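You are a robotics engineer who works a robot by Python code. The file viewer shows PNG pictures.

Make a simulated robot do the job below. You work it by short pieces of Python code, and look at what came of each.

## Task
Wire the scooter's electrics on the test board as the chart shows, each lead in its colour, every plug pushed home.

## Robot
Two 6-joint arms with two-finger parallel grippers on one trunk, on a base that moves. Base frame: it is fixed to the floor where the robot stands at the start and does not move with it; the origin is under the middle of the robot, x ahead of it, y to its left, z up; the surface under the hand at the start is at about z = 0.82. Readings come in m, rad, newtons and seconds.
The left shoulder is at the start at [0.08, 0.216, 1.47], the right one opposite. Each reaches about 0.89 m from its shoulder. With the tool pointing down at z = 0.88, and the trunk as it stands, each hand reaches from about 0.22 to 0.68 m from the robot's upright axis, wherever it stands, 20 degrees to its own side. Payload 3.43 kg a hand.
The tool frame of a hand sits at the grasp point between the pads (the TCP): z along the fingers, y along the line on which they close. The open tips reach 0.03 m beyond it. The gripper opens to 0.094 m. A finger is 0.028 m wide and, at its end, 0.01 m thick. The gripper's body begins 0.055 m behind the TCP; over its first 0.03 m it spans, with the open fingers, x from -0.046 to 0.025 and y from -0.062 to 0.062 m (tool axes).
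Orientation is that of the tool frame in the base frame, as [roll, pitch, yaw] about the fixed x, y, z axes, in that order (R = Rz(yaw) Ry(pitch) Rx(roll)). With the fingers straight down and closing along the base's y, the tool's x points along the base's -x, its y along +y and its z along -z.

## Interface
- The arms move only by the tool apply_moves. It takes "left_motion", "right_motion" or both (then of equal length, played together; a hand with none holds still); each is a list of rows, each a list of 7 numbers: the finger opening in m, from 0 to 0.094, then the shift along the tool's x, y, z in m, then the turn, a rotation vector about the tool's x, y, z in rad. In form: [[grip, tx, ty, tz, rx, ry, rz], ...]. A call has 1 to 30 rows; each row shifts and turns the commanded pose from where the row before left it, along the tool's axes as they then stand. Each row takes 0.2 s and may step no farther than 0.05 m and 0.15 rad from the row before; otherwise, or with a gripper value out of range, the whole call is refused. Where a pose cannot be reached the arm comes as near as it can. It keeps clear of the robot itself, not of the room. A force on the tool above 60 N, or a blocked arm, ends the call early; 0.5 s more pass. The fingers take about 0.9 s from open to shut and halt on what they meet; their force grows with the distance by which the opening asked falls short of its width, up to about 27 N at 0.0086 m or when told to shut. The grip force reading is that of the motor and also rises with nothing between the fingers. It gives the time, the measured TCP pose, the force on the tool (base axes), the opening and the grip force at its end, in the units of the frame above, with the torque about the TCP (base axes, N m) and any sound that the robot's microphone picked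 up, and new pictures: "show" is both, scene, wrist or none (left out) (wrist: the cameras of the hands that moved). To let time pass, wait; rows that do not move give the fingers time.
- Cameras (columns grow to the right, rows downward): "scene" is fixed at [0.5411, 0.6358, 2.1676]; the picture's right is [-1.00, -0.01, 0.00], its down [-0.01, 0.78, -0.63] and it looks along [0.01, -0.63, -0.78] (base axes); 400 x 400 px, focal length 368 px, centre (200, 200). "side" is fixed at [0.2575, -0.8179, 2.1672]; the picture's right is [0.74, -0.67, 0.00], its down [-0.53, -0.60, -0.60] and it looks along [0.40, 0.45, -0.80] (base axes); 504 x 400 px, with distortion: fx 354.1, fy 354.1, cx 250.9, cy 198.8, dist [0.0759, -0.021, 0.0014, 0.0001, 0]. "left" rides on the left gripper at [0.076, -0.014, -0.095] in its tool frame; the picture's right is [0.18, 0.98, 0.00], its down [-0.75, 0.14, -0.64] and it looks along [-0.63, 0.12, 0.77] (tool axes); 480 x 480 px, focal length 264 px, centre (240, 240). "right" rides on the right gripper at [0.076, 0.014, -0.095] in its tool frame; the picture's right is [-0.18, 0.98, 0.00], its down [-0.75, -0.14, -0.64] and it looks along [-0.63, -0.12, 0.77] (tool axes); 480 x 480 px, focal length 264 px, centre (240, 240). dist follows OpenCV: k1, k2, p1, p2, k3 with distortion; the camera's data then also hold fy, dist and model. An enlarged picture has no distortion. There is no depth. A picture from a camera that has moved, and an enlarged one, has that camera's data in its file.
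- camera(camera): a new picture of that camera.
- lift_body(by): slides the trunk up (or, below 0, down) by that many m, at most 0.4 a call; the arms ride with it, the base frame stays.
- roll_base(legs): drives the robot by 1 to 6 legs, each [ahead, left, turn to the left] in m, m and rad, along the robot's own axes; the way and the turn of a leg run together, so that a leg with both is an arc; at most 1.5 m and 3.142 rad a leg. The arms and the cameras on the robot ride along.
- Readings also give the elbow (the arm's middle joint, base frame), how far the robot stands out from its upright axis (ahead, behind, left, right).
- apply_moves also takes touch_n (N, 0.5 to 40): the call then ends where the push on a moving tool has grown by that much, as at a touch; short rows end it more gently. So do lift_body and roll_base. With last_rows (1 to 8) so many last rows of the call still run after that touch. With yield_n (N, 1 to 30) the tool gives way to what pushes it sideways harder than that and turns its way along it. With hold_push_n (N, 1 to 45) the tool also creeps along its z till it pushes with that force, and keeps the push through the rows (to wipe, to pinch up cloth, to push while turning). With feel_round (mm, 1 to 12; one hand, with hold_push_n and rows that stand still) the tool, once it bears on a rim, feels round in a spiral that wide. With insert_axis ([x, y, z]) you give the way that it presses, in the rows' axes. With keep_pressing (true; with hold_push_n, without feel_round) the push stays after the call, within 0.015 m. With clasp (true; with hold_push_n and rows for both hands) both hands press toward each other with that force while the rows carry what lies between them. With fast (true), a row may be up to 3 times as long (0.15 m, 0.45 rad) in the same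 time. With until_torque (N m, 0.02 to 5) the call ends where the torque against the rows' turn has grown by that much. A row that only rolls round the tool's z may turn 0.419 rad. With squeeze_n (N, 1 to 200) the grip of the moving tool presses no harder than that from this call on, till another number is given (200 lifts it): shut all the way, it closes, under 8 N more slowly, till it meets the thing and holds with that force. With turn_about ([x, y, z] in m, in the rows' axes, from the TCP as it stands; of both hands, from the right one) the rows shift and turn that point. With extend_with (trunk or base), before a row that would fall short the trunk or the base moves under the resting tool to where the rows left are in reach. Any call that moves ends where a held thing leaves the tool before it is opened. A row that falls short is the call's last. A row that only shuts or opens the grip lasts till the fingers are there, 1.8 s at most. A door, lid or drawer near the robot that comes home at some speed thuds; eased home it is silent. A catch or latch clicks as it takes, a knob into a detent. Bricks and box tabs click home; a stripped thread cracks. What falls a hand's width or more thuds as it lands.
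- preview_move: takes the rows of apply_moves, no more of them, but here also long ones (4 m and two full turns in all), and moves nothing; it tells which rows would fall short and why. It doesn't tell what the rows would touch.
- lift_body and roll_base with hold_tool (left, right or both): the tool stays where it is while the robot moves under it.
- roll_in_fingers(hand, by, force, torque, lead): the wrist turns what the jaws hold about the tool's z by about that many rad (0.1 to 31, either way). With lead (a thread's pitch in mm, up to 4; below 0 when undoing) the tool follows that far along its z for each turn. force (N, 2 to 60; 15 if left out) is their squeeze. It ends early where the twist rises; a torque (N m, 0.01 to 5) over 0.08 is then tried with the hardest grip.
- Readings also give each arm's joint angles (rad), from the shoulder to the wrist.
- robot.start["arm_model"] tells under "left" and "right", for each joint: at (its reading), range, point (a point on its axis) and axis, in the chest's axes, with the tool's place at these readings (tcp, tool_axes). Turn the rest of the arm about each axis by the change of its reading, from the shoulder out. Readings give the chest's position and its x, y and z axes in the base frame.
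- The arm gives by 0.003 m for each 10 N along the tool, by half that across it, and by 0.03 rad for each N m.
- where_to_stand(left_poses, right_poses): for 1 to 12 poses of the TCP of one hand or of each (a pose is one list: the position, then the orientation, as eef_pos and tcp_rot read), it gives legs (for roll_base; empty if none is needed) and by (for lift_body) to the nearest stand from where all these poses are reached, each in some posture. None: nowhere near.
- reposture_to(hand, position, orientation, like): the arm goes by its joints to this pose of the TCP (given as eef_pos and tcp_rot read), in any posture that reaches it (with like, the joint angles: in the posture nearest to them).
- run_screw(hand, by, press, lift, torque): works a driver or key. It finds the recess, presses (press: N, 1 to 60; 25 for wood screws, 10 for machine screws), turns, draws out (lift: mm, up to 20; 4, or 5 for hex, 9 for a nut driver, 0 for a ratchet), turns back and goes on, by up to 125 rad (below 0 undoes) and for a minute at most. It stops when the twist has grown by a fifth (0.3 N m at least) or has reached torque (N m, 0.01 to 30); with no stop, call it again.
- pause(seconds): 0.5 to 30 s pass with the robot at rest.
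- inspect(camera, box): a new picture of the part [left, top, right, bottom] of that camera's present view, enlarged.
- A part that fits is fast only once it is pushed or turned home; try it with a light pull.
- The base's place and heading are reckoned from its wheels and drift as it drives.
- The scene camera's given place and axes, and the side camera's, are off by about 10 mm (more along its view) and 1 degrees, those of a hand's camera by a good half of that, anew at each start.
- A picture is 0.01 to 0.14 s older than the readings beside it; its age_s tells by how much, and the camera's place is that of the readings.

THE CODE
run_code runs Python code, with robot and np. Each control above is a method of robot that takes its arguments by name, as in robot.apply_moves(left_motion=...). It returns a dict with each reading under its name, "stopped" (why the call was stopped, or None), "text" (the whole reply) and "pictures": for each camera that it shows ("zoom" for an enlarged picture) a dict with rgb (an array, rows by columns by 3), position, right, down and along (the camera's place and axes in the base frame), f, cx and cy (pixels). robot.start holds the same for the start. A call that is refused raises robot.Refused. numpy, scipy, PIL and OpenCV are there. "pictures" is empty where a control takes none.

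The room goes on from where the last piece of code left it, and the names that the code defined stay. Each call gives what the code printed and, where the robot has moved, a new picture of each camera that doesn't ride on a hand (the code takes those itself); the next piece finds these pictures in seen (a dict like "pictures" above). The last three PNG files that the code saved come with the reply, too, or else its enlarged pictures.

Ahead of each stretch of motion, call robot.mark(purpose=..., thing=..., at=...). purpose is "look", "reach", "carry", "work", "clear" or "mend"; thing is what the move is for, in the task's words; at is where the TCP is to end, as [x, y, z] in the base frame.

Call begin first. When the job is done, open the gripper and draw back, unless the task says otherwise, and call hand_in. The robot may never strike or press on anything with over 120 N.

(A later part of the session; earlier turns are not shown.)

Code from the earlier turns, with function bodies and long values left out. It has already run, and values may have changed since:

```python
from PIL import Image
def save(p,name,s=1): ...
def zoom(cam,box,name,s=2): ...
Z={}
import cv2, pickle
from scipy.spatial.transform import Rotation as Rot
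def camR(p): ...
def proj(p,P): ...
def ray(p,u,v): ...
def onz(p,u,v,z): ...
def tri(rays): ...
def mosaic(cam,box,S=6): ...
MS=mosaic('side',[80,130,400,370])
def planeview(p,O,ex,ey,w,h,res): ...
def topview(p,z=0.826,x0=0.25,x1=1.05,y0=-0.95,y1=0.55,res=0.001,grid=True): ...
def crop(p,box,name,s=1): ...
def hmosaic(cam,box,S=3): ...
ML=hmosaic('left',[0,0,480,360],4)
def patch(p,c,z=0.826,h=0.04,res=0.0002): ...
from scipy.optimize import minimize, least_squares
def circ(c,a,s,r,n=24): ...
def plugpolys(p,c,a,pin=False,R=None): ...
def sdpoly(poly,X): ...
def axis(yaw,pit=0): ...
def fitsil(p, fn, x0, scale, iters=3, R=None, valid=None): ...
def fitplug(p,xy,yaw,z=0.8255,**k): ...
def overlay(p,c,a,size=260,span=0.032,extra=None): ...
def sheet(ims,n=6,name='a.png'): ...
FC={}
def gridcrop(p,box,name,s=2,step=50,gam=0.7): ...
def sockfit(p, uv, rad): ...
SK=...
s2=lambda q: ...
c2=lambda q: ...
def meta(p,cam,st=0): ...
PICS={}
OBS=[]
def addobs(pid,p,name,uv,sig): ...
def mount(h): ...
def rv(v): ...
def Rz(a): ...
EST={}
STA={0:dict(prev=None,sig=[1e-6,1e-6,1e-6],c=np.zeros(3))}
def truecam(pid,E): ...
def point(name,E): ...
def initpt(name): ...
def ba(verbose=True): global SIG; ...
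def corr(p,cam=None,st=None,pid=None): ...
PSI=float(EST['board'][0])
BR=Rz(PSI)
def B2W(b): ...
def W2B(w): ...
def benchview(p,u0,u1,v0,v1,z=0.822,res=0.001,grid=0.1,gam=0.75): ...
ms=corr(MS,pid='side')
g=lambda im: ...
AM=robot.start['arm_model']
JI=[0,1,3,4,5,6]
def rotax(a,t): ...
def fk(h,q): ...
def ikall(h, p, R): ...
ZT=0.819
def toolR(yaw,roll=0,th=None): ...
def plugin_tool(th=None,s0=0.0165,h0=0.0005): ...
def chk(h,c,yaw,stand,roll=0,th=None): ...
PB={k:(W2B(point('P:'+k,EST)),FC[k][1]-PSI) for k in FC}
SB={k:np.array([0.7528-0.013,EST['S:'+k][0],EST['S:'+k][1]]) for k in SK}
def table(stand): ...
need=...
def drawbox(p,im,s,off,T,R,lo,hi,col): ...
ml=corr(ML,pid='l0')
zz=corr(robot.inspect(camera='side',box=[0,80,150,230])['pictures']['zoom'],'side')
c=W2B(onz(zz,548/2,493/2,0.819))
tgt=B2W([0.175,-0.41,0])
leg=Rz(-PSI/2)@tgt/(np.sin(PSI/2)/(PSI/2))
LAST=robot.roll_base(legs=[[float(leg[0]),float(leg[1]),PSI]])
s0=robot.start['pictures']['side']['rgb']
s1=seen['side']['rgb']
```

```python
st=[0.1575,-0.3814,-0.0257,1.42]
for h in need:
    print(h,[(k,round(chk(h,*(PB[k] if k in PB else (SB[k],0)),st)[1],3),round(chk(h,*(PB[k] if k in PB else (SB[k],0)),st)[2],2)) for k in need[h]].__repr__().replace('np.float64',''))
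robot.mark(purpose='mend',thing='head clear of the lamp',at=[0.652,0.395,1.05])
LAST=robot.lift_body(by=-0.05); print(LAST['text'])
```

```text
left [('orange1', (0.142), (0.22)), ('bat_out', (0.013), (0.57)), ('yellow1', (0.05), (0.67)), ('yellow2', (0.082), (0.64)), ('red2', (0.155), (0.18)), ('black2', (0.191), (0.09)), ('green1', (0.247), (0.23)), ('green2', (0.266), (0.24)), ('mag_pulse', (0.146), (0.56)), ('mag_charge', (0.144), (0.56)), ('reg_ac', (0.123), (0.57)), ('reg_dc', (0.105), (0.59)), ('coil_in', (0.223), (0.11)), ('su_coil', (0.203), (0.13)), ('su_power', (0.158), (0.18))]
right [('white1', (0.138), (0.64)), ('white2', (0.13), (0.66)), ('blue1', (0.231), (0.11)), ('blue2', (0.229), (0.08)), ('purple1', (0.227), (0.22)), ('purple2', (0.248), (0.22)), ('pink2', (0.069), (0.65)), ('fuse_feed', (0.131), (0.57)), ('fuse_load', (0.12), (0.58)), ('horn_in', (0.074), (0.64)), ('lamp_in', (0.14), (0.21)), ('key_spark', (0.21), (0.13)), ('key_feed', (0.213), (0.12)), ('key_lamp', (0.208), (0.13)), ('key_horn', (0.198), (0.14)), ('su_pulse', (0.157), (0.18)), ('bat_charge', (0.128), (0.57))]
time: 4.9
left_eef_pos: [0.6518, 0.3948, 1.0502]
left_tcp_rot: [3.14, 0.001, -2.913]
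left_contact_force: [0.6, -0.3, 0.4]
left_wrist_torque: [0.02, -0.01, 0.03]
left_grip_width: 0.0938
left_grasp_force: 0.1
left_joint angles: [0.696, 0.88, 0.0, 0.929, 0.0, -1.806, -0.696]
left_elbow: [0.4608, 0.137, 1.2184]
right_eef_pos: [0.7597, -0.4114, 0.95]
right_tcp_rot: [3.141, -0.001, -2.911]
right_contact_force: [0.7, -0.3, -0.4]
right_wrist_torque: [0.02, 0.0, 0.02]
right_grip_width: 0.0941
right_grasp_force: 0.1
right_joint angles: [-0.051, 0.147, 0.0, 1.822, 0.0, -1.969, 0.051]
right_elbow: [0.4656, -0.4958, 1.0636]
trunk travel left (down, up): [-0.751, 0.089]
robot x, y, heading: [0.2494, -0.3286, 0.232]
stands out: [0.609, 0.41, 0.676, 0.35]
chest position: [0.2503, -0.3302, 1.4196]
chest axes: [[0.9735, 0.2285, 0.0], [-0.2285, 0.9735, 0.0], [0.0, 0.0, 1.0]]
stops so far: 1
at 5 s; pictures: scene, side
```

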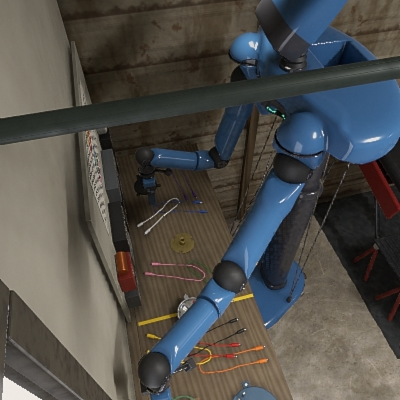

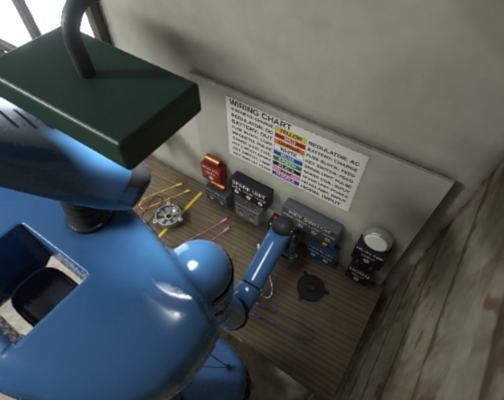

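```python
STA[1]=dict(prev=0,sig=[0.02,0.02,0.03],c=np.array([0.25,-0.33,0.])); EST['st:1']=np.zeros(3); CURST=1
MR1=hmosaic('right',[0,0,480,360],3); ML1=hmosaic('left',[0,0,480,360],3)
gridcrop(MR1,(0,0,1440,1080),'a.png',1,100); gridcrop(ML1,(0,0,1440,1080),'b.png',1,100)
p=corr(MR1)
for k in SK: print(k,proj(p,point('S:'+k,EST)).round())
for k in FC: print(k,proj(p,point('P:'+k,EST)).round(),proj(corr(ML1),point('P:'+k,EST)).round())
```

```text
coil_in [4571. 1357.]
mag_pulse [2455.  615.]
mag_charge [2193.  654.]
su_coil [2995. 1413.]
su_pulse [2454. 1435.]
su_power [1977. 1453.]
reg_ac [1725.  720.]
reg_dc [1507.  751.]
bat_charge [1092.  809.]
bat_out [866. 840.]
key_spark [1103. 1484.]
key_feed [ 783. 1494.]
key_lamp [ 493. 1506.]
key_horn [ 230. 1515.]
fuse_feed [537. 886.]
fuse_load [385. 908.]
lamp_in [-375. 1536.]
horn_in [ 55. 954.]
yellow1 [3154.  392.] [235. 295.]
yellow2 [2918.  402.] [ 54. 235.]
pink1 [1925.  467.] [-905.  -59.]
pink2 [1854.  372.] [-1224.  -270.]
white1 [1171.  510.] [-2078.  -427.]
white2 [1011.  609.] [-2111.  -311.]
blue1 [ 1125. -2225.] [-30570. -21732.]
blue2 [  508. -1499.] [-30855. -19932.]
purple1 [ 351. -575.] [-13639.  -7532.]
purple2 [  111. -1227.] [-41520. -25407.]
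green1 [ 16610. -10147.] [-2099. -3955.]
green2 [106665. -83243.] [-4080. -7199.]
black1 [123539. -69346.] [ -401. -3111.]
black2 [ 24900. -13314.] [ -757. -2885.]
red1 [16309. -6223.] [  382. -1371.]
red2 [ 26042. -11892.] [  120. -1979.]
orange1 [-14150.   8969.] [  767. -4061.]
orange2 [-14722.   9753.] [  231. -4667.]
at 5 s; pictures: a.png, b.png
```

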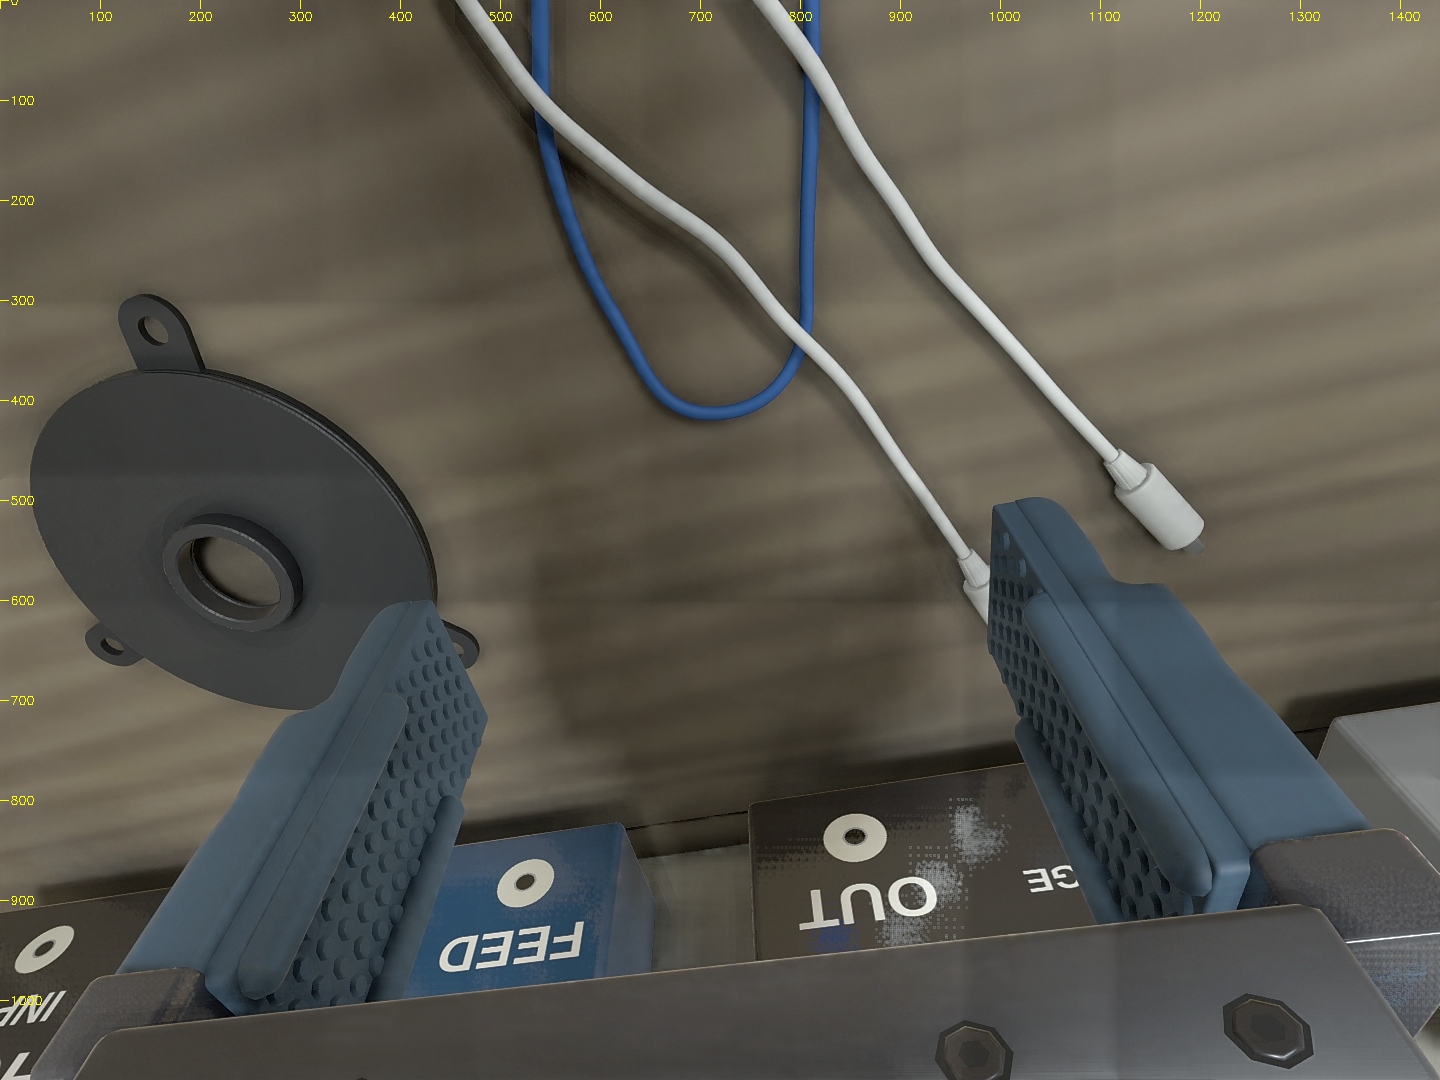

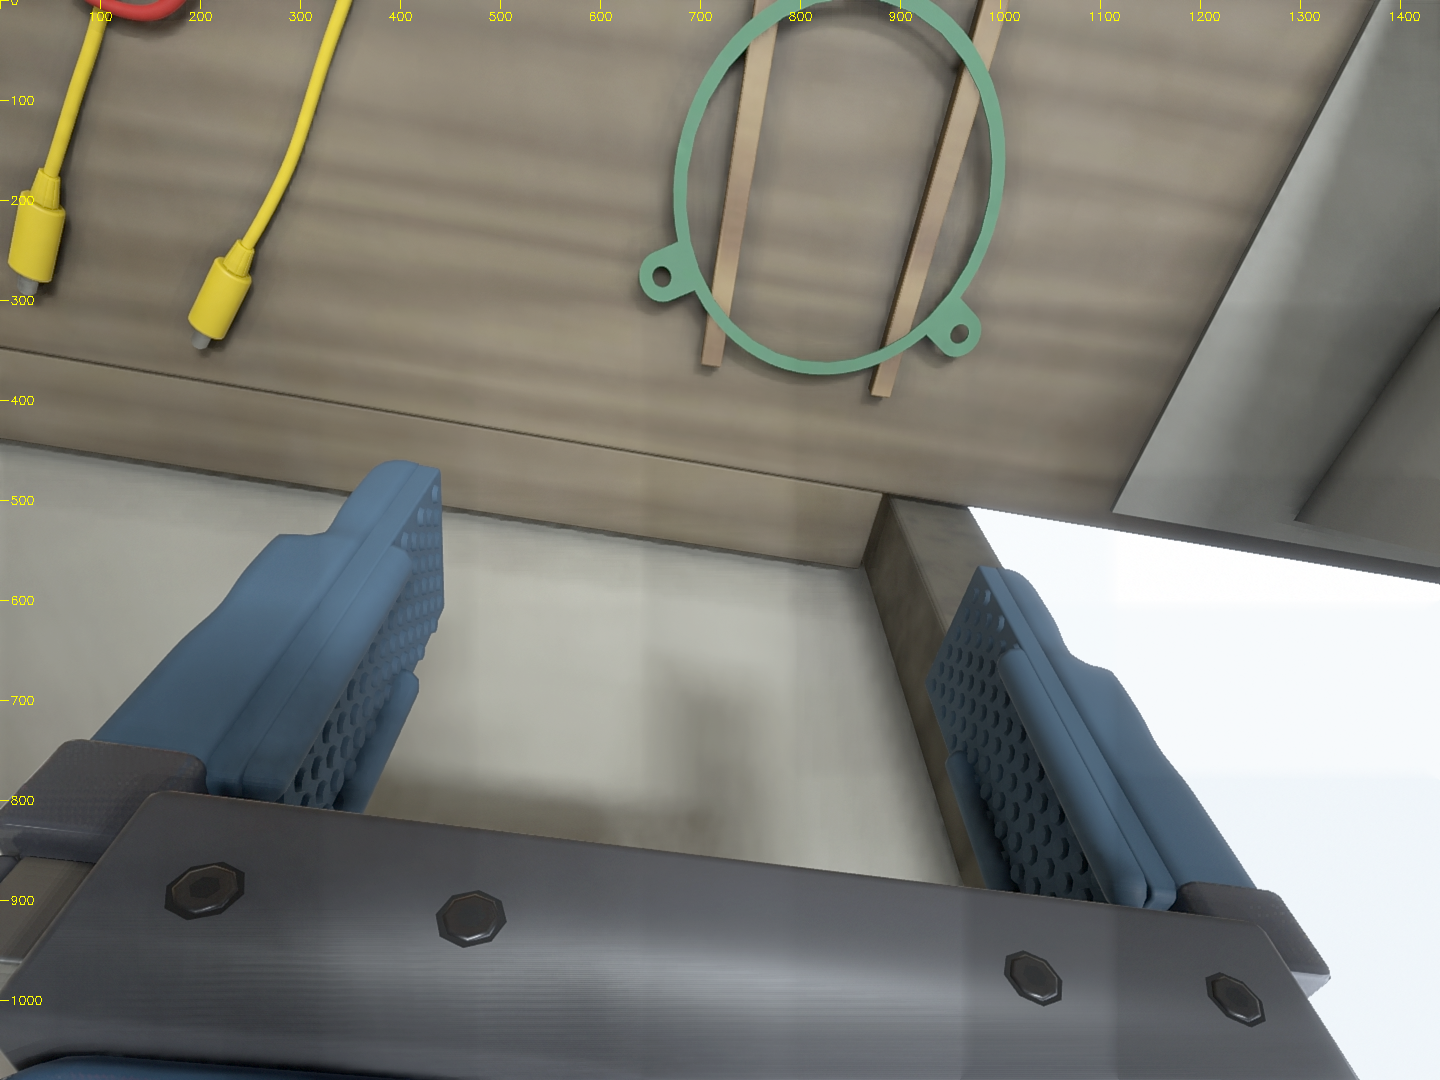

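```python
def boardaxes():
    b=EST['board'][0]; n=np.array([np.cos(b),np.sin(b),0]); return n,np.array([-n[1],n[0],0])
def ringfit(p,S,rr=(0.006,0.0105),show=None,search=0.006):
    # p corrected picture, S predicted centre on the board; returns centre, radius, share of the rim seen
    n,v=boardaxes(); h=0.018; res=0.0001
    im=planeview(p,S+v*h+[0,0,h],-v,[0,0,-1],2*h+1e-9,2*h+1e-9,res)
    g=cv2.GaussianBlur(im.min(2).astype(np.float32),(0,0),1.5)
    # coarse: radial gradient template
    gx=cv2.Sobel(g,cv2.CV_32F,1,0)/8; gy=cv2.Sobel(g,cv2.CV_32F,0,1)/8; mag=np.hypot(gx,gy); s=1/np.maximum(mag,1.5)
    t=np.arange(120)*2*np.pi/120; best=(-1e9,)
    for r in np.arange(rr[0],rr[1],0.0004)/res:
        n_=int(r)+2; Kx=np.zeros((2*n_+1,)*2,np.float32);Ky=Kx.copy()
        for a in t: Kx[int(round(n_+r*np.sin(a))),int(round(n_+r*np.cos(a)))]-=np.cos(a); Ky[int(round(n_+r*np.sin(a))),int(round(n_+r*np.cos(a)))]-=np.sin(a)
        sc=cv2.filter2D(gx*s,-1,Kx,borderType=cv2.BORDER_CONSTANT)+cv2.filter2D(gy*s,-1,Ky,borderType=cv2.BORDER_CONSTANT)
        m=int(search/res); c0=int(h/res); sub=sc[c0-m:c0+m,c0-m:c0+m]; i,j=np.unravel_index(sub.argmax(),sub.shape)
        if sub[i,j]>best[0]: best=(sub[i,j],j+c0-m,i+c0-m,r)
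    x=np.array(best[1:],float)
    for it in range(2):
        rs=np.arange(-7,7.01,0.25)+x[2]
        X=(x[0]+np.cos(t)[:,None]*rs).astype(np.float32);Y=(x[1]+np.sin(t)[:,None]*rs).astype(np.float32)
        dr=-(cv2.remap(gx,X,Y,cv2.INTER_LINEAR)*np.cos(t)[:,None]+cv2.remap(gy,X,Y,cv2.INTER_LINEAR)*np.sin(t)[:,None])
        mg=cv2.remap(mag,X,Y,cv2.INTER_LINEAR); k=dr.argmax(1); I=np.arange(120); pk=dr[I,k]
        ok=(pk>0.35*np.percentile(pk,85))&(pk>0.93*mg[I,k])&(k>1)&(k<len(rs)-2)
        w=np.clip(dr-0.5*pk[:,None],0,None); rb=(w*rs).sum(1)/np.maximum(w.sum(1),1e-6)
        E=np.stack([x[0]+np.cos(t)*rb,x[1]+np.sin(t)*rb],1)[ok]
        if len(E)<12: return None,0,0,im
        x=least_squares(lambda x:np.hypot(*(E-x[:2]).T)-x[2],x,loss='cauchy',f_scale=1.0).x
    inl=(abs(np.hypot(*(E-x[:2]).T)-x[2])<2.0).sum()/120
    C=S+v*(h-(x[0]+.5)*res)+[0,0,h-(x[1]+.5)*res]
    im=im.copy(); cv2.circle(im,(int(x[0]*16),int(x[1]*16)),int(x[2]*16),(255,0,0),1,cv2.LINE_AA,4); cv2.drawMarker(im,(int(round(x[0])),int(round(x[1]))),(255,0,0),0,10,1)
    return C,x[2]*res,inl,im
PICS['r1']=meta(MR1,'right',1); PICS['l1']=meta(ML1,'left',1)
p=corr(MR1); ims=[]
for k in('bat_out','fuse_feed','horn_in'):
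    S=point('S:'+k,EST); C,r,inl,im=ringfit(p,S); print(k,W2B(C-S),r,inl); ims.append(im); addobs('r1',MR1,'S:'+k,proj(p,C),0.7)
# redo the side observations with the same ring fit
OBS[:]=[o for o in OBS if not(o[0]=='side' and o[1][:2]=='S:')]
for k in SK:
    S=point('S:'+k,EST); C,r,inl,im=ringfit(ms,S,search=0.002); print(k,W2B(C-S),round(r,4),round(inl,2)); addobs('side',MS,'S:'+k,proj(ms,C),0.5)
    if len(ims)<4: ims.append(im)
sheet(ims,4,'a.png'); ims=[]
c,y=fitplug(p,onz(p,1163,508,0.8245)[:2],FC['white1'][1],z=0.8245); addobs('r1',MR1,'P:white1',proj(p,c),1.5); ims.append(overlay(p,c,axis(y)))
p=corr(ML1)
for k,uv in(('yellow1',(219,300)),('yellow2',(37,237))):
    c,y=fitplug(p,onz(p,*uv,0.8245)[:2],FC[k][1],z=0.8245); addobs('l1',ML1,'P:'+k,proj(p,c),1.5); ims.append(overlay(p,c,axis(y)))
sheet(ims,3,'b.png')
a=gridcrop(ML,(100,60,620,580),None,1.5,50); b=gridcrop(MS,(200,140,460,400),None,3,50)
sheet([a,b],2,'c.png')
```

```text
bat_out [-0.     -0.0034 -0.002 ] 0.010214800388565754 1.0
fuse_feed [ 0.     -0.0045 -0.0024] 0.01022444045735966 1.0
horn_in [ 0.     -0.007  -0.0033] 0.01021518409262255 0.6916666666666667
coil_in [-0.     -0.0004  0.0005] 0.0102 0.98
mag_pulse [ 0.     -0.0007  0.0012] 0.0103 0.97
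mag_charge [-0.     -0.0004  0.0007] 0.0103 0.98
su_coil [ 0.     -0.0004  0.0006] 0.0103 1.0
su_pulse [-0.     -0.0003  0.0006] 0.0103 1.0
su_power [ 0.     -0.0002  0.0004] 0.0103 1.0
reg_ac [ 0.     -0.0002  0.0006] 0.0102 0.98
reg_dc [ 0.     -0.0003  0.0006] 0.0102 0.99
bat_charge [-0.     -0.0002  0.0006] 0.0102 0.99
bat_out [ 0.     -0.0002  0.0006] 0.0102 0.98
key_spark [ 0.     -0.0001  0.0004] 0.0103 1.0
key_feed [-0.     -0.0002  0.0006] 0.0102 1.0
key_lamp [-0.     -0.      0.0004] 0.0101 1.0
key_horn [ 0.     -0.0002  0.0004] 0.0102 1.0
fuse_feed [ 0.     -0.0001  0.0006] 0.0104 0.92
fuse_load [ 0.     -0.0002  0.0006] 0.0103 1.0
lamp_in [-0.     -0.0001  0.0004] 0.0103 1.0
horn_in [-0.     -0.      0.0005] 0.0103 1.0
at 5 s; pictures: a.png, b.png, c.png
```

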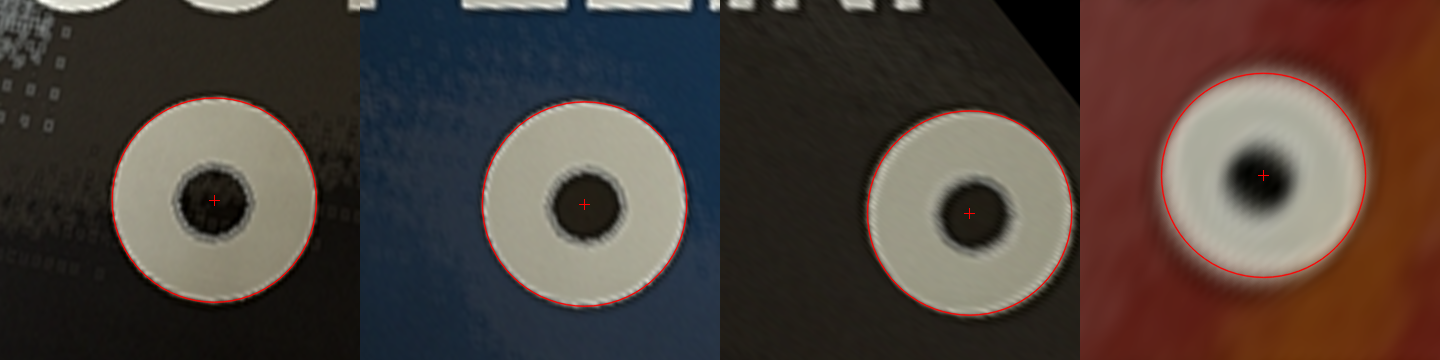

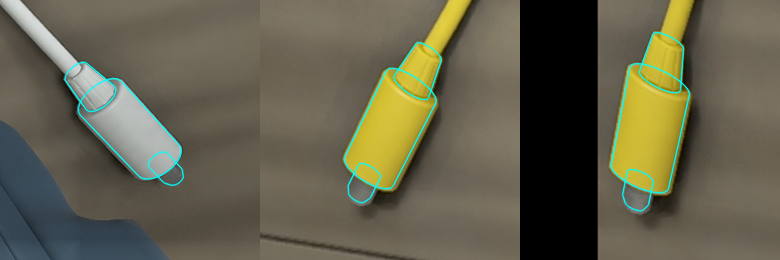

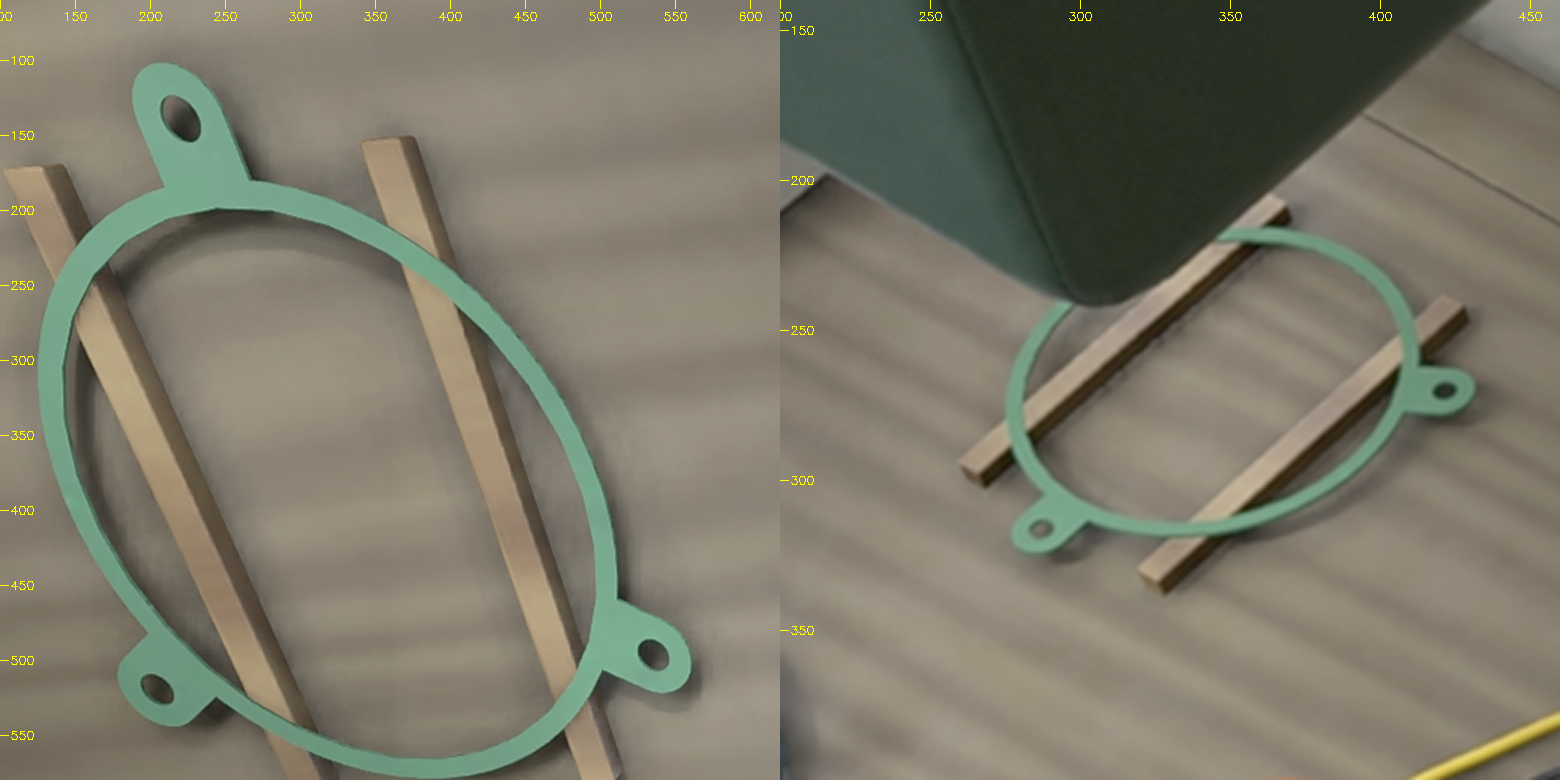

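```python
for nm,l in {'X:g_near':[('l0',ML,(220.3,139),1.5),('side',MS,(287,316),0.7)],'X:g_right':[('l0',ML,(205,519.3),1.5),('side',MS,(421.5,270.3),0.7),('l1',ML1,(661.5,276.5),1.2)],
 'X:g_left':[('l0',ML,(535.3,496.7),1.5),('l1',ML1,(959.5,333),1.2)],
 'X:cB':[('r1',MR1,(112,645),2),('side',Z['s1'],(442,207),0.7),('scene',Z['c2'],(79.2,46.8),0.7)],'X:cC':[('r1',MR1,(153,331),2),('side',Z['s1'],(351.5,228.5),0.7),('scene',Z['c2'],(130,68),0.7)]}.items():
    for pid,p,uv,s in l: addobs(pid,p,nm,uv,s)
ROWSIG=0.0003
ba()
# ---------- frames
def o2w(P,R=None):
    s=EST['st:%d'%CURST]; c=STA[CURST]['c']; Q=Rz(s[2]); P=Q@(np.array(P)-c)+c+[s[0],s[1],0]
    return P if R is None else (P,Q@R)
def w2o(P,R=None):
    s=EST['st:%d'%CURST]; c=STA[CURST]['c']; Q=Rz(-s[2]); P=Q@(np.array(P)-c-[s[0],s[1],0])+c
    return P if R is None else (P,Q@R)
def o2b(P,R=None):
    if R is None: return W2B(o2w(P))
    P,R=o2w(P,R); return W2B(P),BR.T@R
def b2o(P,R=None):
    if R is None: return w2o(B2W(P))
    return w2o(B2W(P),BR@R)
def eul(r): return Rot.from_euler('xyz',r).as_matrix()
def meas(h,r=None):
    r=r or LAST; return np.array(r[h+'_eef_pos']),eul(r[h+'_tcp_rot'])
def chest(r=None):
    r=r or LAST; return np.array(r['chest position']),Rot.from_matrix(np.array(r['chest axes']).T).as_matrix()
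def qnow(h): return np.array(LAST[h+'_joint angles'])[JI]
def fko(h,q):
    c,Q=chest(); p,R,A,P=fk(h,q); return c+Q@p,Q@R,A@Q.T,P@Q.T+c
def iko(h,p,R):
    c,Q=chest(); return ikall(h,Q.T@(p-c),Q.T@R)
for h in AM:
    p,R=meas(h); p2,R2,_,_=fko(h,qnow(h)); print(h,p2-p,Rot.from_matrix(R2@R.T).as_rotvec(),o2b(p))
print(o2b(*chest()))
```

```text
rms 0.43 prior 0.29 outl []
cam:scene [ -4.6  -1.3   7.9  -4.3  -7.9 -10.2] +- [3.2 2.7 3.  1.7 2.1 2.2]
cam:side [-2.6 -2.5 -1.5  3.6  4.   4.4] +- [2.7 3.  3.  2.  2.  2. ]
cam:left [  1.    3.4  -0.6   1.  -10.    2.2] +- [0.7 0.9 1.2 5.6 4.  2.3]
cam:right [ 0.3 -3.6  5.1 -1.4 -4.3  1.5] +- [0.4 0.6 1.1 3.3 2.6 1.6]
board [255.9 753.7] +- [2.5 1.5]
zt [819.8] +- [1.3]
fing [13.7 47.6 30. ] +- [0.1 0.4 0.5]
rows [ 866.9 1018. ] +- [1.4 1.2]
st:0 [-0.  0.  0.] +- [0. 0. 0.]
st:1 [0.2 1.  4. ] +- [1.  1.2 1.8]
left [-0.0002 -0.0006  0.0014] [ 0.0009 -0.0014  0.002 ] [0.7289 0.2188 1.0502]
right [-0.0013 -0.0004  0.0008] [-0.0002 -0.0012 -0.    ] [ 0.631  -0.5886  0.95  ]
(array([ 0.1583, -0.3822,  1.4196]), array([[ 0.9997,  0.0231,  0.    ],
       [-0.0231,  0.9997,  0.    ],
       [ 0.    ,  0.    ,  1.    ]]))
at 5 s; pictures: none, as the robot has not moved
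```

```python
from scipy.interpolate import CubicSpline, PchipInterpolator
from scipy.sparse import lil_matrix
CMD={}
def resync(h):
    p,R=meas(h); CMD[h]=(p.copy(),R.copy())
for h in AM: resync(h)
GRIP={'left':0.094,'right':0.094}
TIP=np.array([0,0,0.03])
def toolpts(h):
    s=1 if h=='right' else -1
    return np.array([[0.092,0.014*s,-0.095],[0.08,0.014*s,-0.078],[-0.046,0.016,-0.068],[-0.046,-0.016,-0.068],[0.025,0.052,-0.055],[0.025,-0.052,-0.055],[-0.025,0.052,-0.055],[-0.025,-0.052,-0.055]])
def logR(R): return Rot.from_matrix(R).as_rotvec()
def fkb(h,q):
    p,R,A,P=fko(h,q); p,R=o2b(p,R); return p,R,P
def plan(h,way,Rend=None,pt=TIP,hold0=0.03,hold1=0.03,N=28,qinit=None,wq=(1,1,1,0.7,0.7,0.35),jm=0.08,start=None,extra=None,wpos=300):
    # way: bench positions of the tool point pt; returns joint knots
    p0,R0=o2b(*(start or CMD[h])); q0=iko(h,*(start or CMD[h]))[0]
    if start is None: assert abs(q0-qnow(h)).max()<0.15,(q0,qnow(h))
    W=np.vstack([p0+R0@pt,way]); d=np.linalg.norm(np.diff(W,axis=0),axis=1); t=np.r_[0,np.cumsum(d)]
    sp=PchipInterpolator(t,W) if len(W)>2 else (lambda s:W[0]+np.outer(s/t[-1],W[1]-W[0]))
    ss=np.linspace(0,t[-1],400); X=sp(ss); al=np.r_[0,np.cumsum(np.linalg.norm(np.diff(X,axis=0),axis=1))]
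    s=np.linspace(0,al[-1],N+1); X=np.stack([np.interp(s,al,X[:,i]) for i in range(3)],1)
    lim=AM[h]['lim']; wq=np.array(wq); q1=None
    if Rend is not None:
        q1,rm=iko(h,*b2o(W[-1]-Rend@pt,Rend)); assert q1 is not None,('out of reach',rm)
        assert np.minimum(q1-lim[:,0],lim[:,1]-q1).min()>0.005,('joint limit',q1)
    qe=q1 if q1 is not None else (qinit if qinit is not None else q0)
    Q=q0+np.linspace(0,1,N+1)[:,None]*(qe-q0); TP=toolpts(h)
    c,Qc=chest(); cb,Qb=o2b(c,Qc); free=list(range(1,N if q1 is not None else N+1))
    def kres(i,q):
        p,R,A,P=fk(h,q); p=cb+Qb@p; R=Qb@R; r=[(p+R@pt-X[i])*wpos]
        r.append(logR(R@R0.T)*8*np.exp(-(s[i]/max(hold0,1e-6))**2))
        r.append(logR(R@Rend.T)*8*np.exp(-((s[-1]-s[i])/max(hold1,1e-6))**2) if Rend is not None else np.zeros(3))
        m=jm*min(1,0.3+min(s[i],s[-1]-s[i] if q1 is not None else 9)/0.1)
        r.append(30*(np.maximum(lim[:,0]+m+[0,0,0.3,0,0,0]-q,0)+np.maximum(q-lim[:,1]+m,0)))
        T=p+TP@R.T; r.append(200*np.maximum(ZT+0.06-T[:,2],0)); r.append(200*np.maximum(T[:,0]-np.where((T[:,2]<1.2)&(T[:,1]<-0.09),0.75,0.785),0))
        if extra: r.append(extra(s[i]/s[-1],p,R,q))
        return np.concatenate(r)
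    n=len(free); D1=np.diff(np.eye(N+1),axis=0)*np.sqrt(N)*0.6; D2=np.diff(np.eye(N+1),2,axis=0)*N**1.5*0.06; DD=np.vstack([D1,D2])
    H0=np.kron(DD.T@DD,np.diag(wq**2)); fi=np.concatenate([np.arange(6)+6*i for i in free])
    def total(Q): return Q.ravel()@H0@Q.ravel()+sum((kres(i,Q[i])**2).sum() for i in free)
    lam=1.0; cur=total(Q)
    for it in range(80):
        H=H0.copy(); g=H0@Q.ravel()
        for i in free:
            r=kres(i,Q[i]); J=np.stack([(kres(i,Q[i]+1e-6*e)-r)/1e-6 for e in np.eye(6)],1); H[6*i:6*i+6,6*i:6*i+6]+=J.T@J; g[6*i:6*i+6]+=J.T@r
        for k in range(10):
            dx=-np.linalg.solve(H[np.ix_(fi,fi)]+lam*np.eye(6*n),g[fi]); Q2=Q.copy(); Q2.ravel()[fi]+=dx; c2=total(Q2)
            if c2<cur: break
            lam*=4
        if c2>=cur: break
        done=cur-c2<1e-4*cur and lam<2; Q=Q2; cur=c2; lam=max(lam/4,1e-3)
        if done: break
    err=max(np.linalg.norm(kres(i,Q[i])[:3])/wpos for i in free)
    print('plan %s: len %.2f err %.3f jm %.2f'%(h,s[-1],err,np.minimum(Q-lim[:,0],lim[:,1]-Q).min()),'end q',Q[-1].round(2))
    return dict(h=h,Q=Q,start=start or CMD[h],end=None if Rend is None else b2o(W[-1]-Rend@pt,Rend))
def ease(n,ramp=3):
    k=np.arange(n)+0.5; v=np.minimum(1,np.minimum(k,n-k)/ramp); v=np.sin(v*np.pi/2); return np.cumsum(v)/v.sum(),1/v.sum()
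def sample(pl,vmax=0.046,wmax=0.142,qmax=0.16,n=None,ramp=2.5):
    h=pl['h'];Q=pl['Q']; sp=CubicSpline(np.linspace(0,1,len(Q)),Q); ss=np.linspace(0,1,200); F=[fko(h,q)[:2] for q in sp(ss)]
    P=np.array([f[0] for f in F]); RR=Rot.from_matrix([f[1] for f in F])
    m=np.maximum.reduce([np.linalg.norm(np.diff(P,axis=0),axis=1)/vmax,(RR[:-1].inv()*RR[1:]).magnitude()/wmax,abs(np.diff(sp(ss),axis=0)).max(1)/qmax]); M=np.r_[0,np.cumsum(m)]
    if n is None:
        n=2
        while ease(n,ramp)[1]*M[-1]>1: n+=1
    f=ease(n,ramp)[0]; out=[]
    dp0=pl['start'][0]-F[0][0]; dr0=logR(pl['start'][1]@F[0][1].T)
    dp1,dr1=(pl['end'][0]-F[-1][0],logR(pl['end'][1]@F[-1][1].T)) if pl['end'] is not None else (dp0,dr0)
    for x in f:
        p,R=fko(h,sp(np.interp(x*M[-1],M,ss)))[:2]; out.append((p+dp0*(1-x)+dp1*x,rv(dr0*(1-x)+dr1*x)@R))
    return out
def torows(h,poses,grip=None,start=None):
    p,R=start or CMD[h]; rows=[]; n=len(poses)
    g=np.full(n,GRIP[h] if grip is None else grip,float) if np.ndim(grip)==0 else grip
    for (p2,R2),gg in zip(poses,g):
        rows.append([float(gg)]+(R.T@(p2-p)).tolist()+logR(R.T@R2).tolist()); p,R=p2,R2
    return rows
def brief(r,hs):
    base={'stopped','text','time','pictures','arm_model'}
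    for h in hs:
        p,R=meas(h,r); c=CMD[h]
        print(' %s t=%.1f tip(b)=%s off(mm)=%s rot(mrad)=%s F(b)=%s grip %.4f/%.1fN'%(h,r['time'],o2b(p+R@TIP).round(4),(W2B(p-c[0])*1000).round(1),(W2B(logR(R@c[1].T))*1000).round(0),W2B(r[h+'_contact_force']).round(1),r[h+'_grip_width'],r[h+'_grasp_force']))
    known=('time','left_','right_','trunk travel','robot x','stands out','chest ')
    ex=[l for l in r['text'].split('\n') if not l.startswith(known) and l!='stops so far: %d'%NST[0]]
    for l in ex:
        if l.startswith('stops so far'): NST[0]=int(l.split()[-1])
    if ex: print('  ',ex)
    if abs(r['chest position'][2]-1.42)>0.004: print('   chest z',r['chest position'][2])
NST=[1]; LOG=[]
def go(mot,grip=None,**kw):
    # mot: {hand: poses (odometry frame)}
    global LAST
    grip=grip or {}; args={h+'_motion':torows(h,ps,grip.get(h)) for h,ps in mot.items()}
    big=any(np.linalg.norm(r[1:4])>0.0499 or np.linalg.norm(r[4:])>0.1499 for v in args.values() for r in v)
    if big: kw['fast']=True
    r=robot.apply_moves(**args,**kw); LAST=r; LOG.append({k:v for k,v in r.items() if k!='pictures'})
    for h,ps in mot.items(): CMD[h]=ps[-1]; GRIP[h]=args[h+'_motion'][-1][0]
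    brief(r,mot)
    if r['stopped']:
        for h in mot: resync(h)
    return r
def prev(mot,grip=None):
    r=robot.preview_move(**{h+'_motion':torows(h,ps) for h,ps in mot.items()}); print('preview:',r['text'][:600]); return r
def mark(purpose,thing,pose): robot.mark(purpose=purpose,thing=thing,at=[round(float(x),4) for x in pose[0]])
def showplan(pl,k=4):
    for q in list(pl['Q'][::k]):
        p,R,P=fkb(pl['h'],q); print('   tip',(p+R@TIP).round(3),'z',R[:,2].round(2),'x',R[:,0].round(2),'q',q.round(2),'elb',o2b(P[2]).round(2))
PSI=float(EST['board'][0]); BR=Rz(PSI); ZT=float(EST['zt'][0])
PB={k:(W2B(point('P:'+k,EST)),FC[k][1]+0.004-PSI) for k in FC}
CT,AT=plugin_tool()
c,y=PB['orange1']; Rg=toolR(y)
pl=plan('left',[[0.50,0.16,0.985],c+[0.005,0,0.045]],Rg,pt=CT,hold0=0,hold1=0.02); showplan(pl)
ps=sample(pl); print(len(ps)); prev({'left':ps})
```

```text
plan left: len 0.41 err 0.000 jm 0.07 end q [ 1.01  0.12  1.66 -0.27 -1.92  2.03]
   tip [0.729 0.22  1.02 ] z [ 0.  0. -1.] x [-1.    0.02 -0.  ] q [ 0.7   0.88  0.92 -0.   -1.8  -0.7 ] elb [0.48 0.02 1.22]
   tip [0.674 0.199 1.018] z [-0.03  0.18 -0.98] x [-0.9  -0.44 -0.05] q [ 0.66  0.63  1.38 -0.17 -1.92 -0.24] elb [ 0.44 -0.02  1.15]
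   tip [0.62  0.179 1.012] z [-0.02  0.31 -0.95] x [-0.58 -0.78 -0.24] q [ 0.65  0.41  1.7  -0.28 -1.93  0.21] elb [ 0.39 -0.06  1.1 ]
   tip [0.566 0.165 1.002] z [-0.03  0.36 -0.93] x [-0.12 -0.93 -0.36] q [ 0.66  0.25  1.89 -0.34 -1.93  0.66] elb [ 0.35 -0.09  1.08]
   tip [0.512 0.157 0.987] z [-0.08  0.37 -0.92] x [ 0.36 -0.85 -0.38] q [ 0.71  0.14  2.   -0.37 -1.93  1.1 ] elb [ 0.31 -0.11  1.07]
   tip [0.463 0.158 0.96 ] z [-0.16  0.32 -0.93] x [ 0.74 -0.58 -0.33] q [ 0.79  0.07  2.   -0.37 -1.93  1.52] elb [ 0.29 -0.12  1.06]
   tip [0.424 0.161 0.917] z [-0.24  0.18 -0.95] x [ 0.93 -0.23 -0.28] q [ 0.9   0.07  1.87 -0.33 -1.93  1.88] elb [ 0.28 -0.12  1.06]
   tip [0.392 0.167 0.869] z [-0.29  0.01 -0.96] x [ 0.96 -0.04 -0.29] q [ 1.01  0.12  1.66 -0.27 -1.92  2.03] elb [ 0.29 -0.1   1.06]
25
preview: every row is in reach
at 5 s; pictures: scene, side
```

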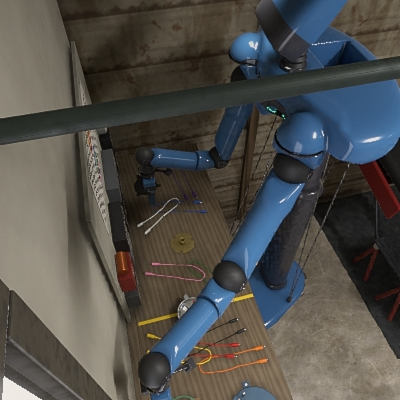

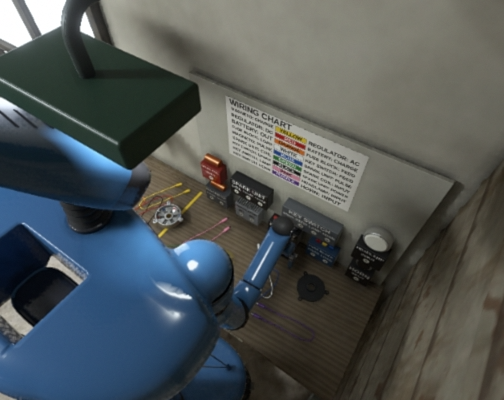

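```python
OPEN=0.032
mark('reach','orange lead, first plug',ps[-1])
r=go({'left':ps},grip={'left':np.linspace(0.094,OPEN,len(ps))})
NP=[2]
def shot(h,box=(0,0,480,360),S=2):
    m=hmosaic(h,list(box),S); m['pid']='%s%d'%(h[0],NP[0]); NP[0]+=1
    # average the two independent pose readings
    t,Rm=mount(h); p,R=meas(h); m['position']=0.5*(m['position']+p+R@t)
    Rc=Rot.from_matrix([camR(m),Rm@R.T]).mean().as_matrix(); m['right'],m['down'],m['along']=Rc
    return m
M=shot('left',(0,0,480,360),3); gridcrop(M,(0,0,1440,1080),'a.png',0.8,100)
p=corr(M)
for k in FC: 
    q=proj(p,point('P:'+k,EST))
    if 0<q[0]<1440 and 0<q[1]<1080: print(k,q.round())
```

```text
left t=10.2 tip(b)=[0.3914 0.1644 0.8677] off(mm)=[-0.6 -2.7 -1.7] rot(mrad)=[-1.  1.  1.] F(b)=[0.3 0.2 0.1] grip 0.0319/0.1N
   ["left joints allow a turn about the tool's z of: [4.887, -0.873]"]
black1 [1332.  390.]
red2 [1260.  150.]
orange1 [705. 469.]
orange2 [892. 509.]
at 10 s; pictures: scene, side, a.png
```

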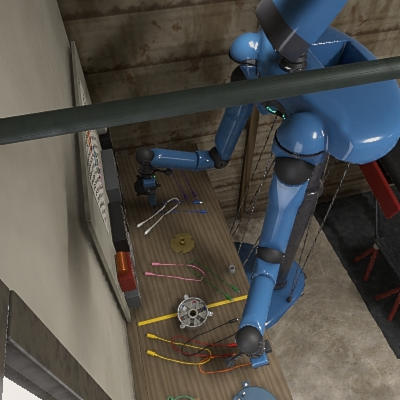

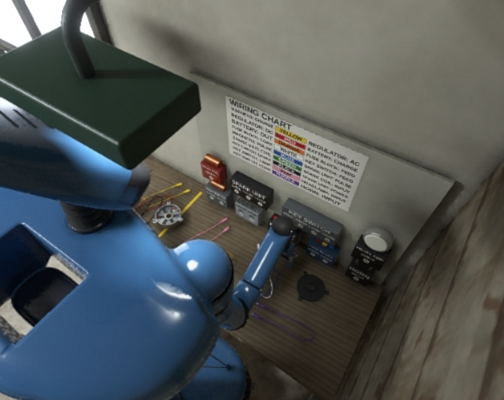

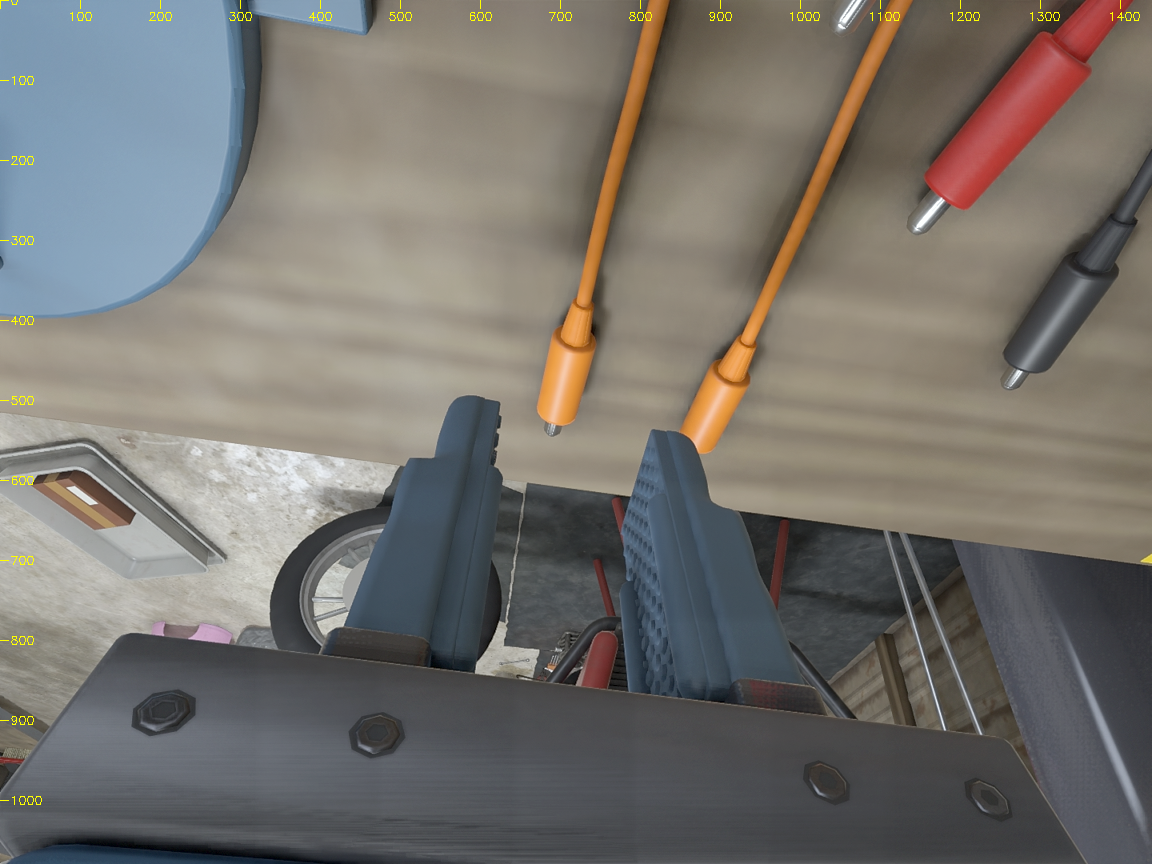

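```python
def sync(h,k=0.6):
    p,R=meas(h); c=CMD[h]; CMD[h]=(c[0]+k*(p-c[0]),rv(k*logR(R@c[1].T))@c[1])
def reg(m): PICS[m['pid']]=meta(m,m['cam'],CURST)
sync('left',0.7); reg(M); p=corr(M); ims=[]
for k in('orange1','red2','black1'):
    P=point('P:'+k,EST); c,y=fitplug(p,P[:2],FC[k][1],z=P[2]); print(k,W2B(c-P),np.degrees(y-FC[k][1])); addobs(M['pid'],M,'P:'+k,proj(p,c),1.5); ims.append(overlay(p,c,axis(y),size=500))
    x=fitsil(p,lambda x:(x[:3],axis(x[3],x[4])),[*c,y,0],[0.001,0.001,0.002,0.03,0.05]); print('  free',W2B(x[:3]-P),np.degrees(x[3:]-[FC[k][1],0]))
sheet(ims,3,'a.png'); ba()
```

```text
orange1 [-0.0004 -0.0005  0.    ] -1.2315451157550938
  free [ 0.0038 -0.0002  0.0051] [-0.7269 -3.9422]
red2 [-0.0012  0.0004  0.    ] -1.0251793894891312
  free [-0.0003  0.002   0.0028] [-0.8628 -0.2309]
black1 [-0.0007  0.0016  0.    ] 0.09305851021575241
  free [0.0067 0.0114 0.0107] [-4.935  6.486]
rms 0.44 prior 0.31 outl []
cam:scene [-3.9 -0.9  8.1 -4.4 -7.4 -9.4] +- [3.  2.6 2.  1.7 2.1 1.9]
cam:side [-2.6 -2.4 -1.6  3.6  4.2  5.3] +- [2.6 3.  2.3 2.  1.9 1.8]
cam:left [  0.5   3.9  -1.1  -1.5 -12.8   1. ] +- [0.5 0.7 1.  4.6 2.9 1.9]
cam:right [ 0.3 -3.3  4.9 -3.1 -4.5  2. ] +- [0.4 0.6 0.9 3.1 2.6 1.4]
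board [256.9 753.1] +- [2.2 1.1]
zt [819.4] +- [0.9]
fing [13.8 47.7 29.9] +- [0.1 0.3 0.5]
rows [ 866.7 1017.7] +- [1.2 1.1]
st:0 [-0.  0.  0.] +- [0. 0. 0.]
st:1 [0.4 1.1 4.1] +- [0.9 1.1 1.8]
at 10 s; pictures: a.png
```

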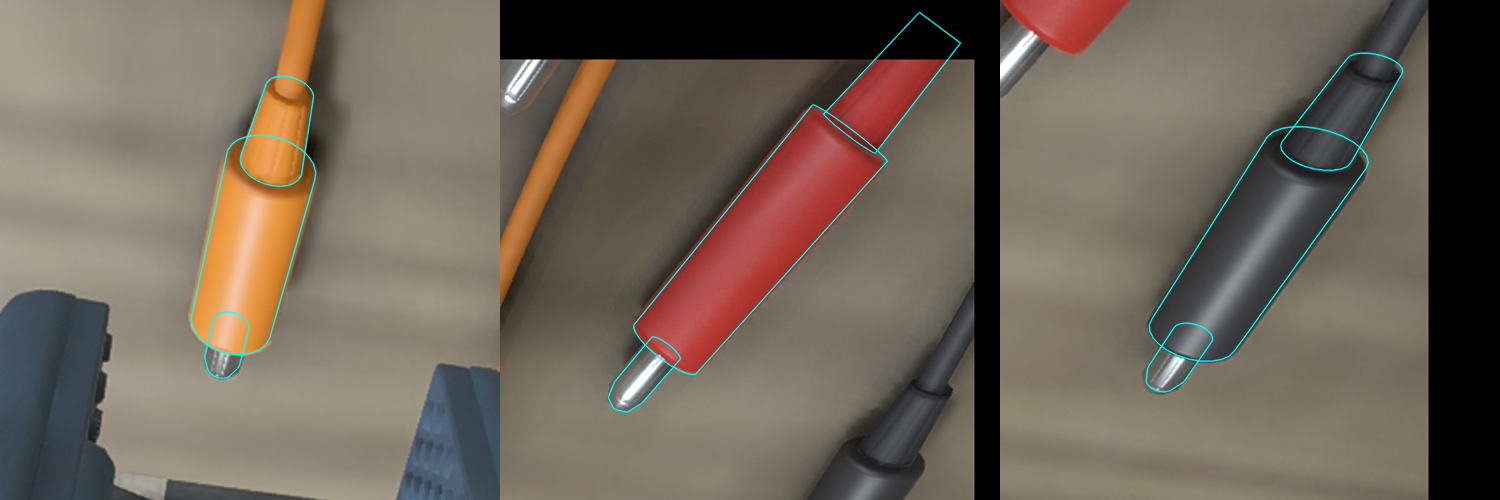

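```python
PR=0.00575; ba(False)
def refresh():
    global PSI,BR,ZT
    PSI=float(EST['board'][0]); BR=Rz(PSI); ZT=float(EST['zt'][0])
refresh()
def line(h,target,n=None,start=None,vmax=0.03,ramp=1.5):
    p,R=start or CMD[h]; w=logR(target[1]@R.T)
    if n is None:
        M_=max(np.linalg.norm(target[0]-p)/vmax,np.linalg.norm(w)/0.12); n=1
        while ease(n,ramp)[1]*M_>1: n+=1
    return [(p+(target[0]-p)*x,rv(w*x)@R) for x in ease(n,ramp)[0]]
def shift(pose,db): return (pose[0]+b2o(db)-b2o([0,0,0]),pose[1])
CT,AT=plugin_tool(s0=0.0162,h0=0.0)
p=corr(M); c,y=fitplug(p,point('P:orange1',EST)[:2],FC['orange1'][1],z=ZT+PR); y=0.5*(y+FC['orange1'][1])
c=W2B(c); Rg=toolR(y-PSI); G=b2o(c-Rg@CT,Rg); print(c,np.degrees(y-PSI),CT)
mark('reach','orange lead, first plug',G)
r=go({'left':line('left',shift(G,[0,0,0.003]),vmax=0.02)})
r=go({'left':[shift(G,[0,0,0.003-0.0007*i]) for i in range(1,10)]},touch_n=2.0)
p_,R_=o2b(*meas('left')); print('corner z',(p_+R_@[0.014,0,0.03])[2])
```

```text
[0.3839 0.1665 0.8249] 176.7844505480816 [-0.0032  0.      0.0292]
 left t=11.5 tip(b)=[0.3871 0.1675 0.8279] off(mm)=[0.5 1.3 1.7] rot(mrad)=[-0.  1.  3.] F(b)=[-0.1 -0.2  0.2] grip 0.0319/0.1N
   ["left joints allow a turn about the tool's z of: [5.061, -0.873]"]
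 left t=13.6 tip(b)=[0.388  0.1671 0.8249] off(mm)=[1.4 0.8 5. ] rot(mrad)=[-0.  1.  5.] F(b)=[-0.7 -0.2  0.5] grip 0.0319/0.1N
   ["left joints allow a turn about the tool's z of: [5.061, -0.873]", "stopped in row 8 (left hand): the force on the tool changed by as much as was asked; the commanded pose now lies on the row's line, as far along as the tool got"]
corner z 0.820811711267355
at 14 s; pictures: scene, side
```

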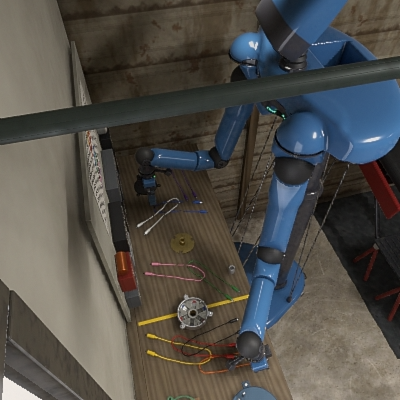

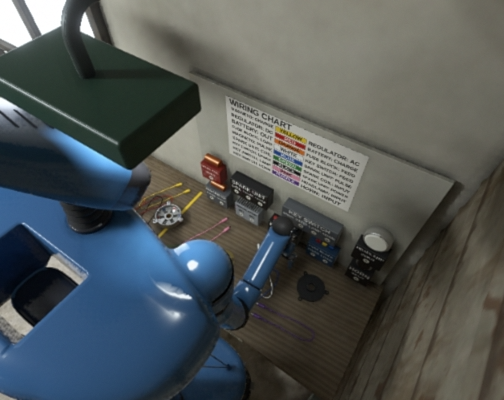

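```python
def best(h,m):
    t,Rm=mount(h); R=Rot.from_matrix(camR(m).T@Rm).as_matrix(); return m['position']-R@t,R
M1=shot('left',(160,100,320,260),3); p_,R_=o2b(*best('left',M1)); print('corner z',(p_+R_@[0.014,0,0.03])[2])
mark('reach','orange lead, first plug',CMD['left'])
r=go({'left':[CMD['left']]},grip={'left':0.0})
M2=shot('left',(160,100,320,260),3); p_,R_=o2b(*best('left',M2)); print('corner z',(p_+R_@[0.014,0,0.03])[2])
a=gridcrop(M1,(0,0,480,480),None,1.6,1000);b=gridcrop(M2,(0,0,480,480),None,1.6,1000); sheet([a,b],2,'a.png')
```

```text
corner z 0.8196756771298231
 left t=14.3 tip(b)=[0.3859 0.1669 0.8241] off(mm)=[-2.1 -0.2 -0.8] rot(mrad)=[0. 2. 0.] F(b)=[-1.6  0.1  0.9] grip 0.0103/27.1N
   ["left joints allow a turn about the tool's z of: [5.061, -0.873]"]
corner z 0.819381986282729
at 14 s; pictures: scene, side, a.png
```

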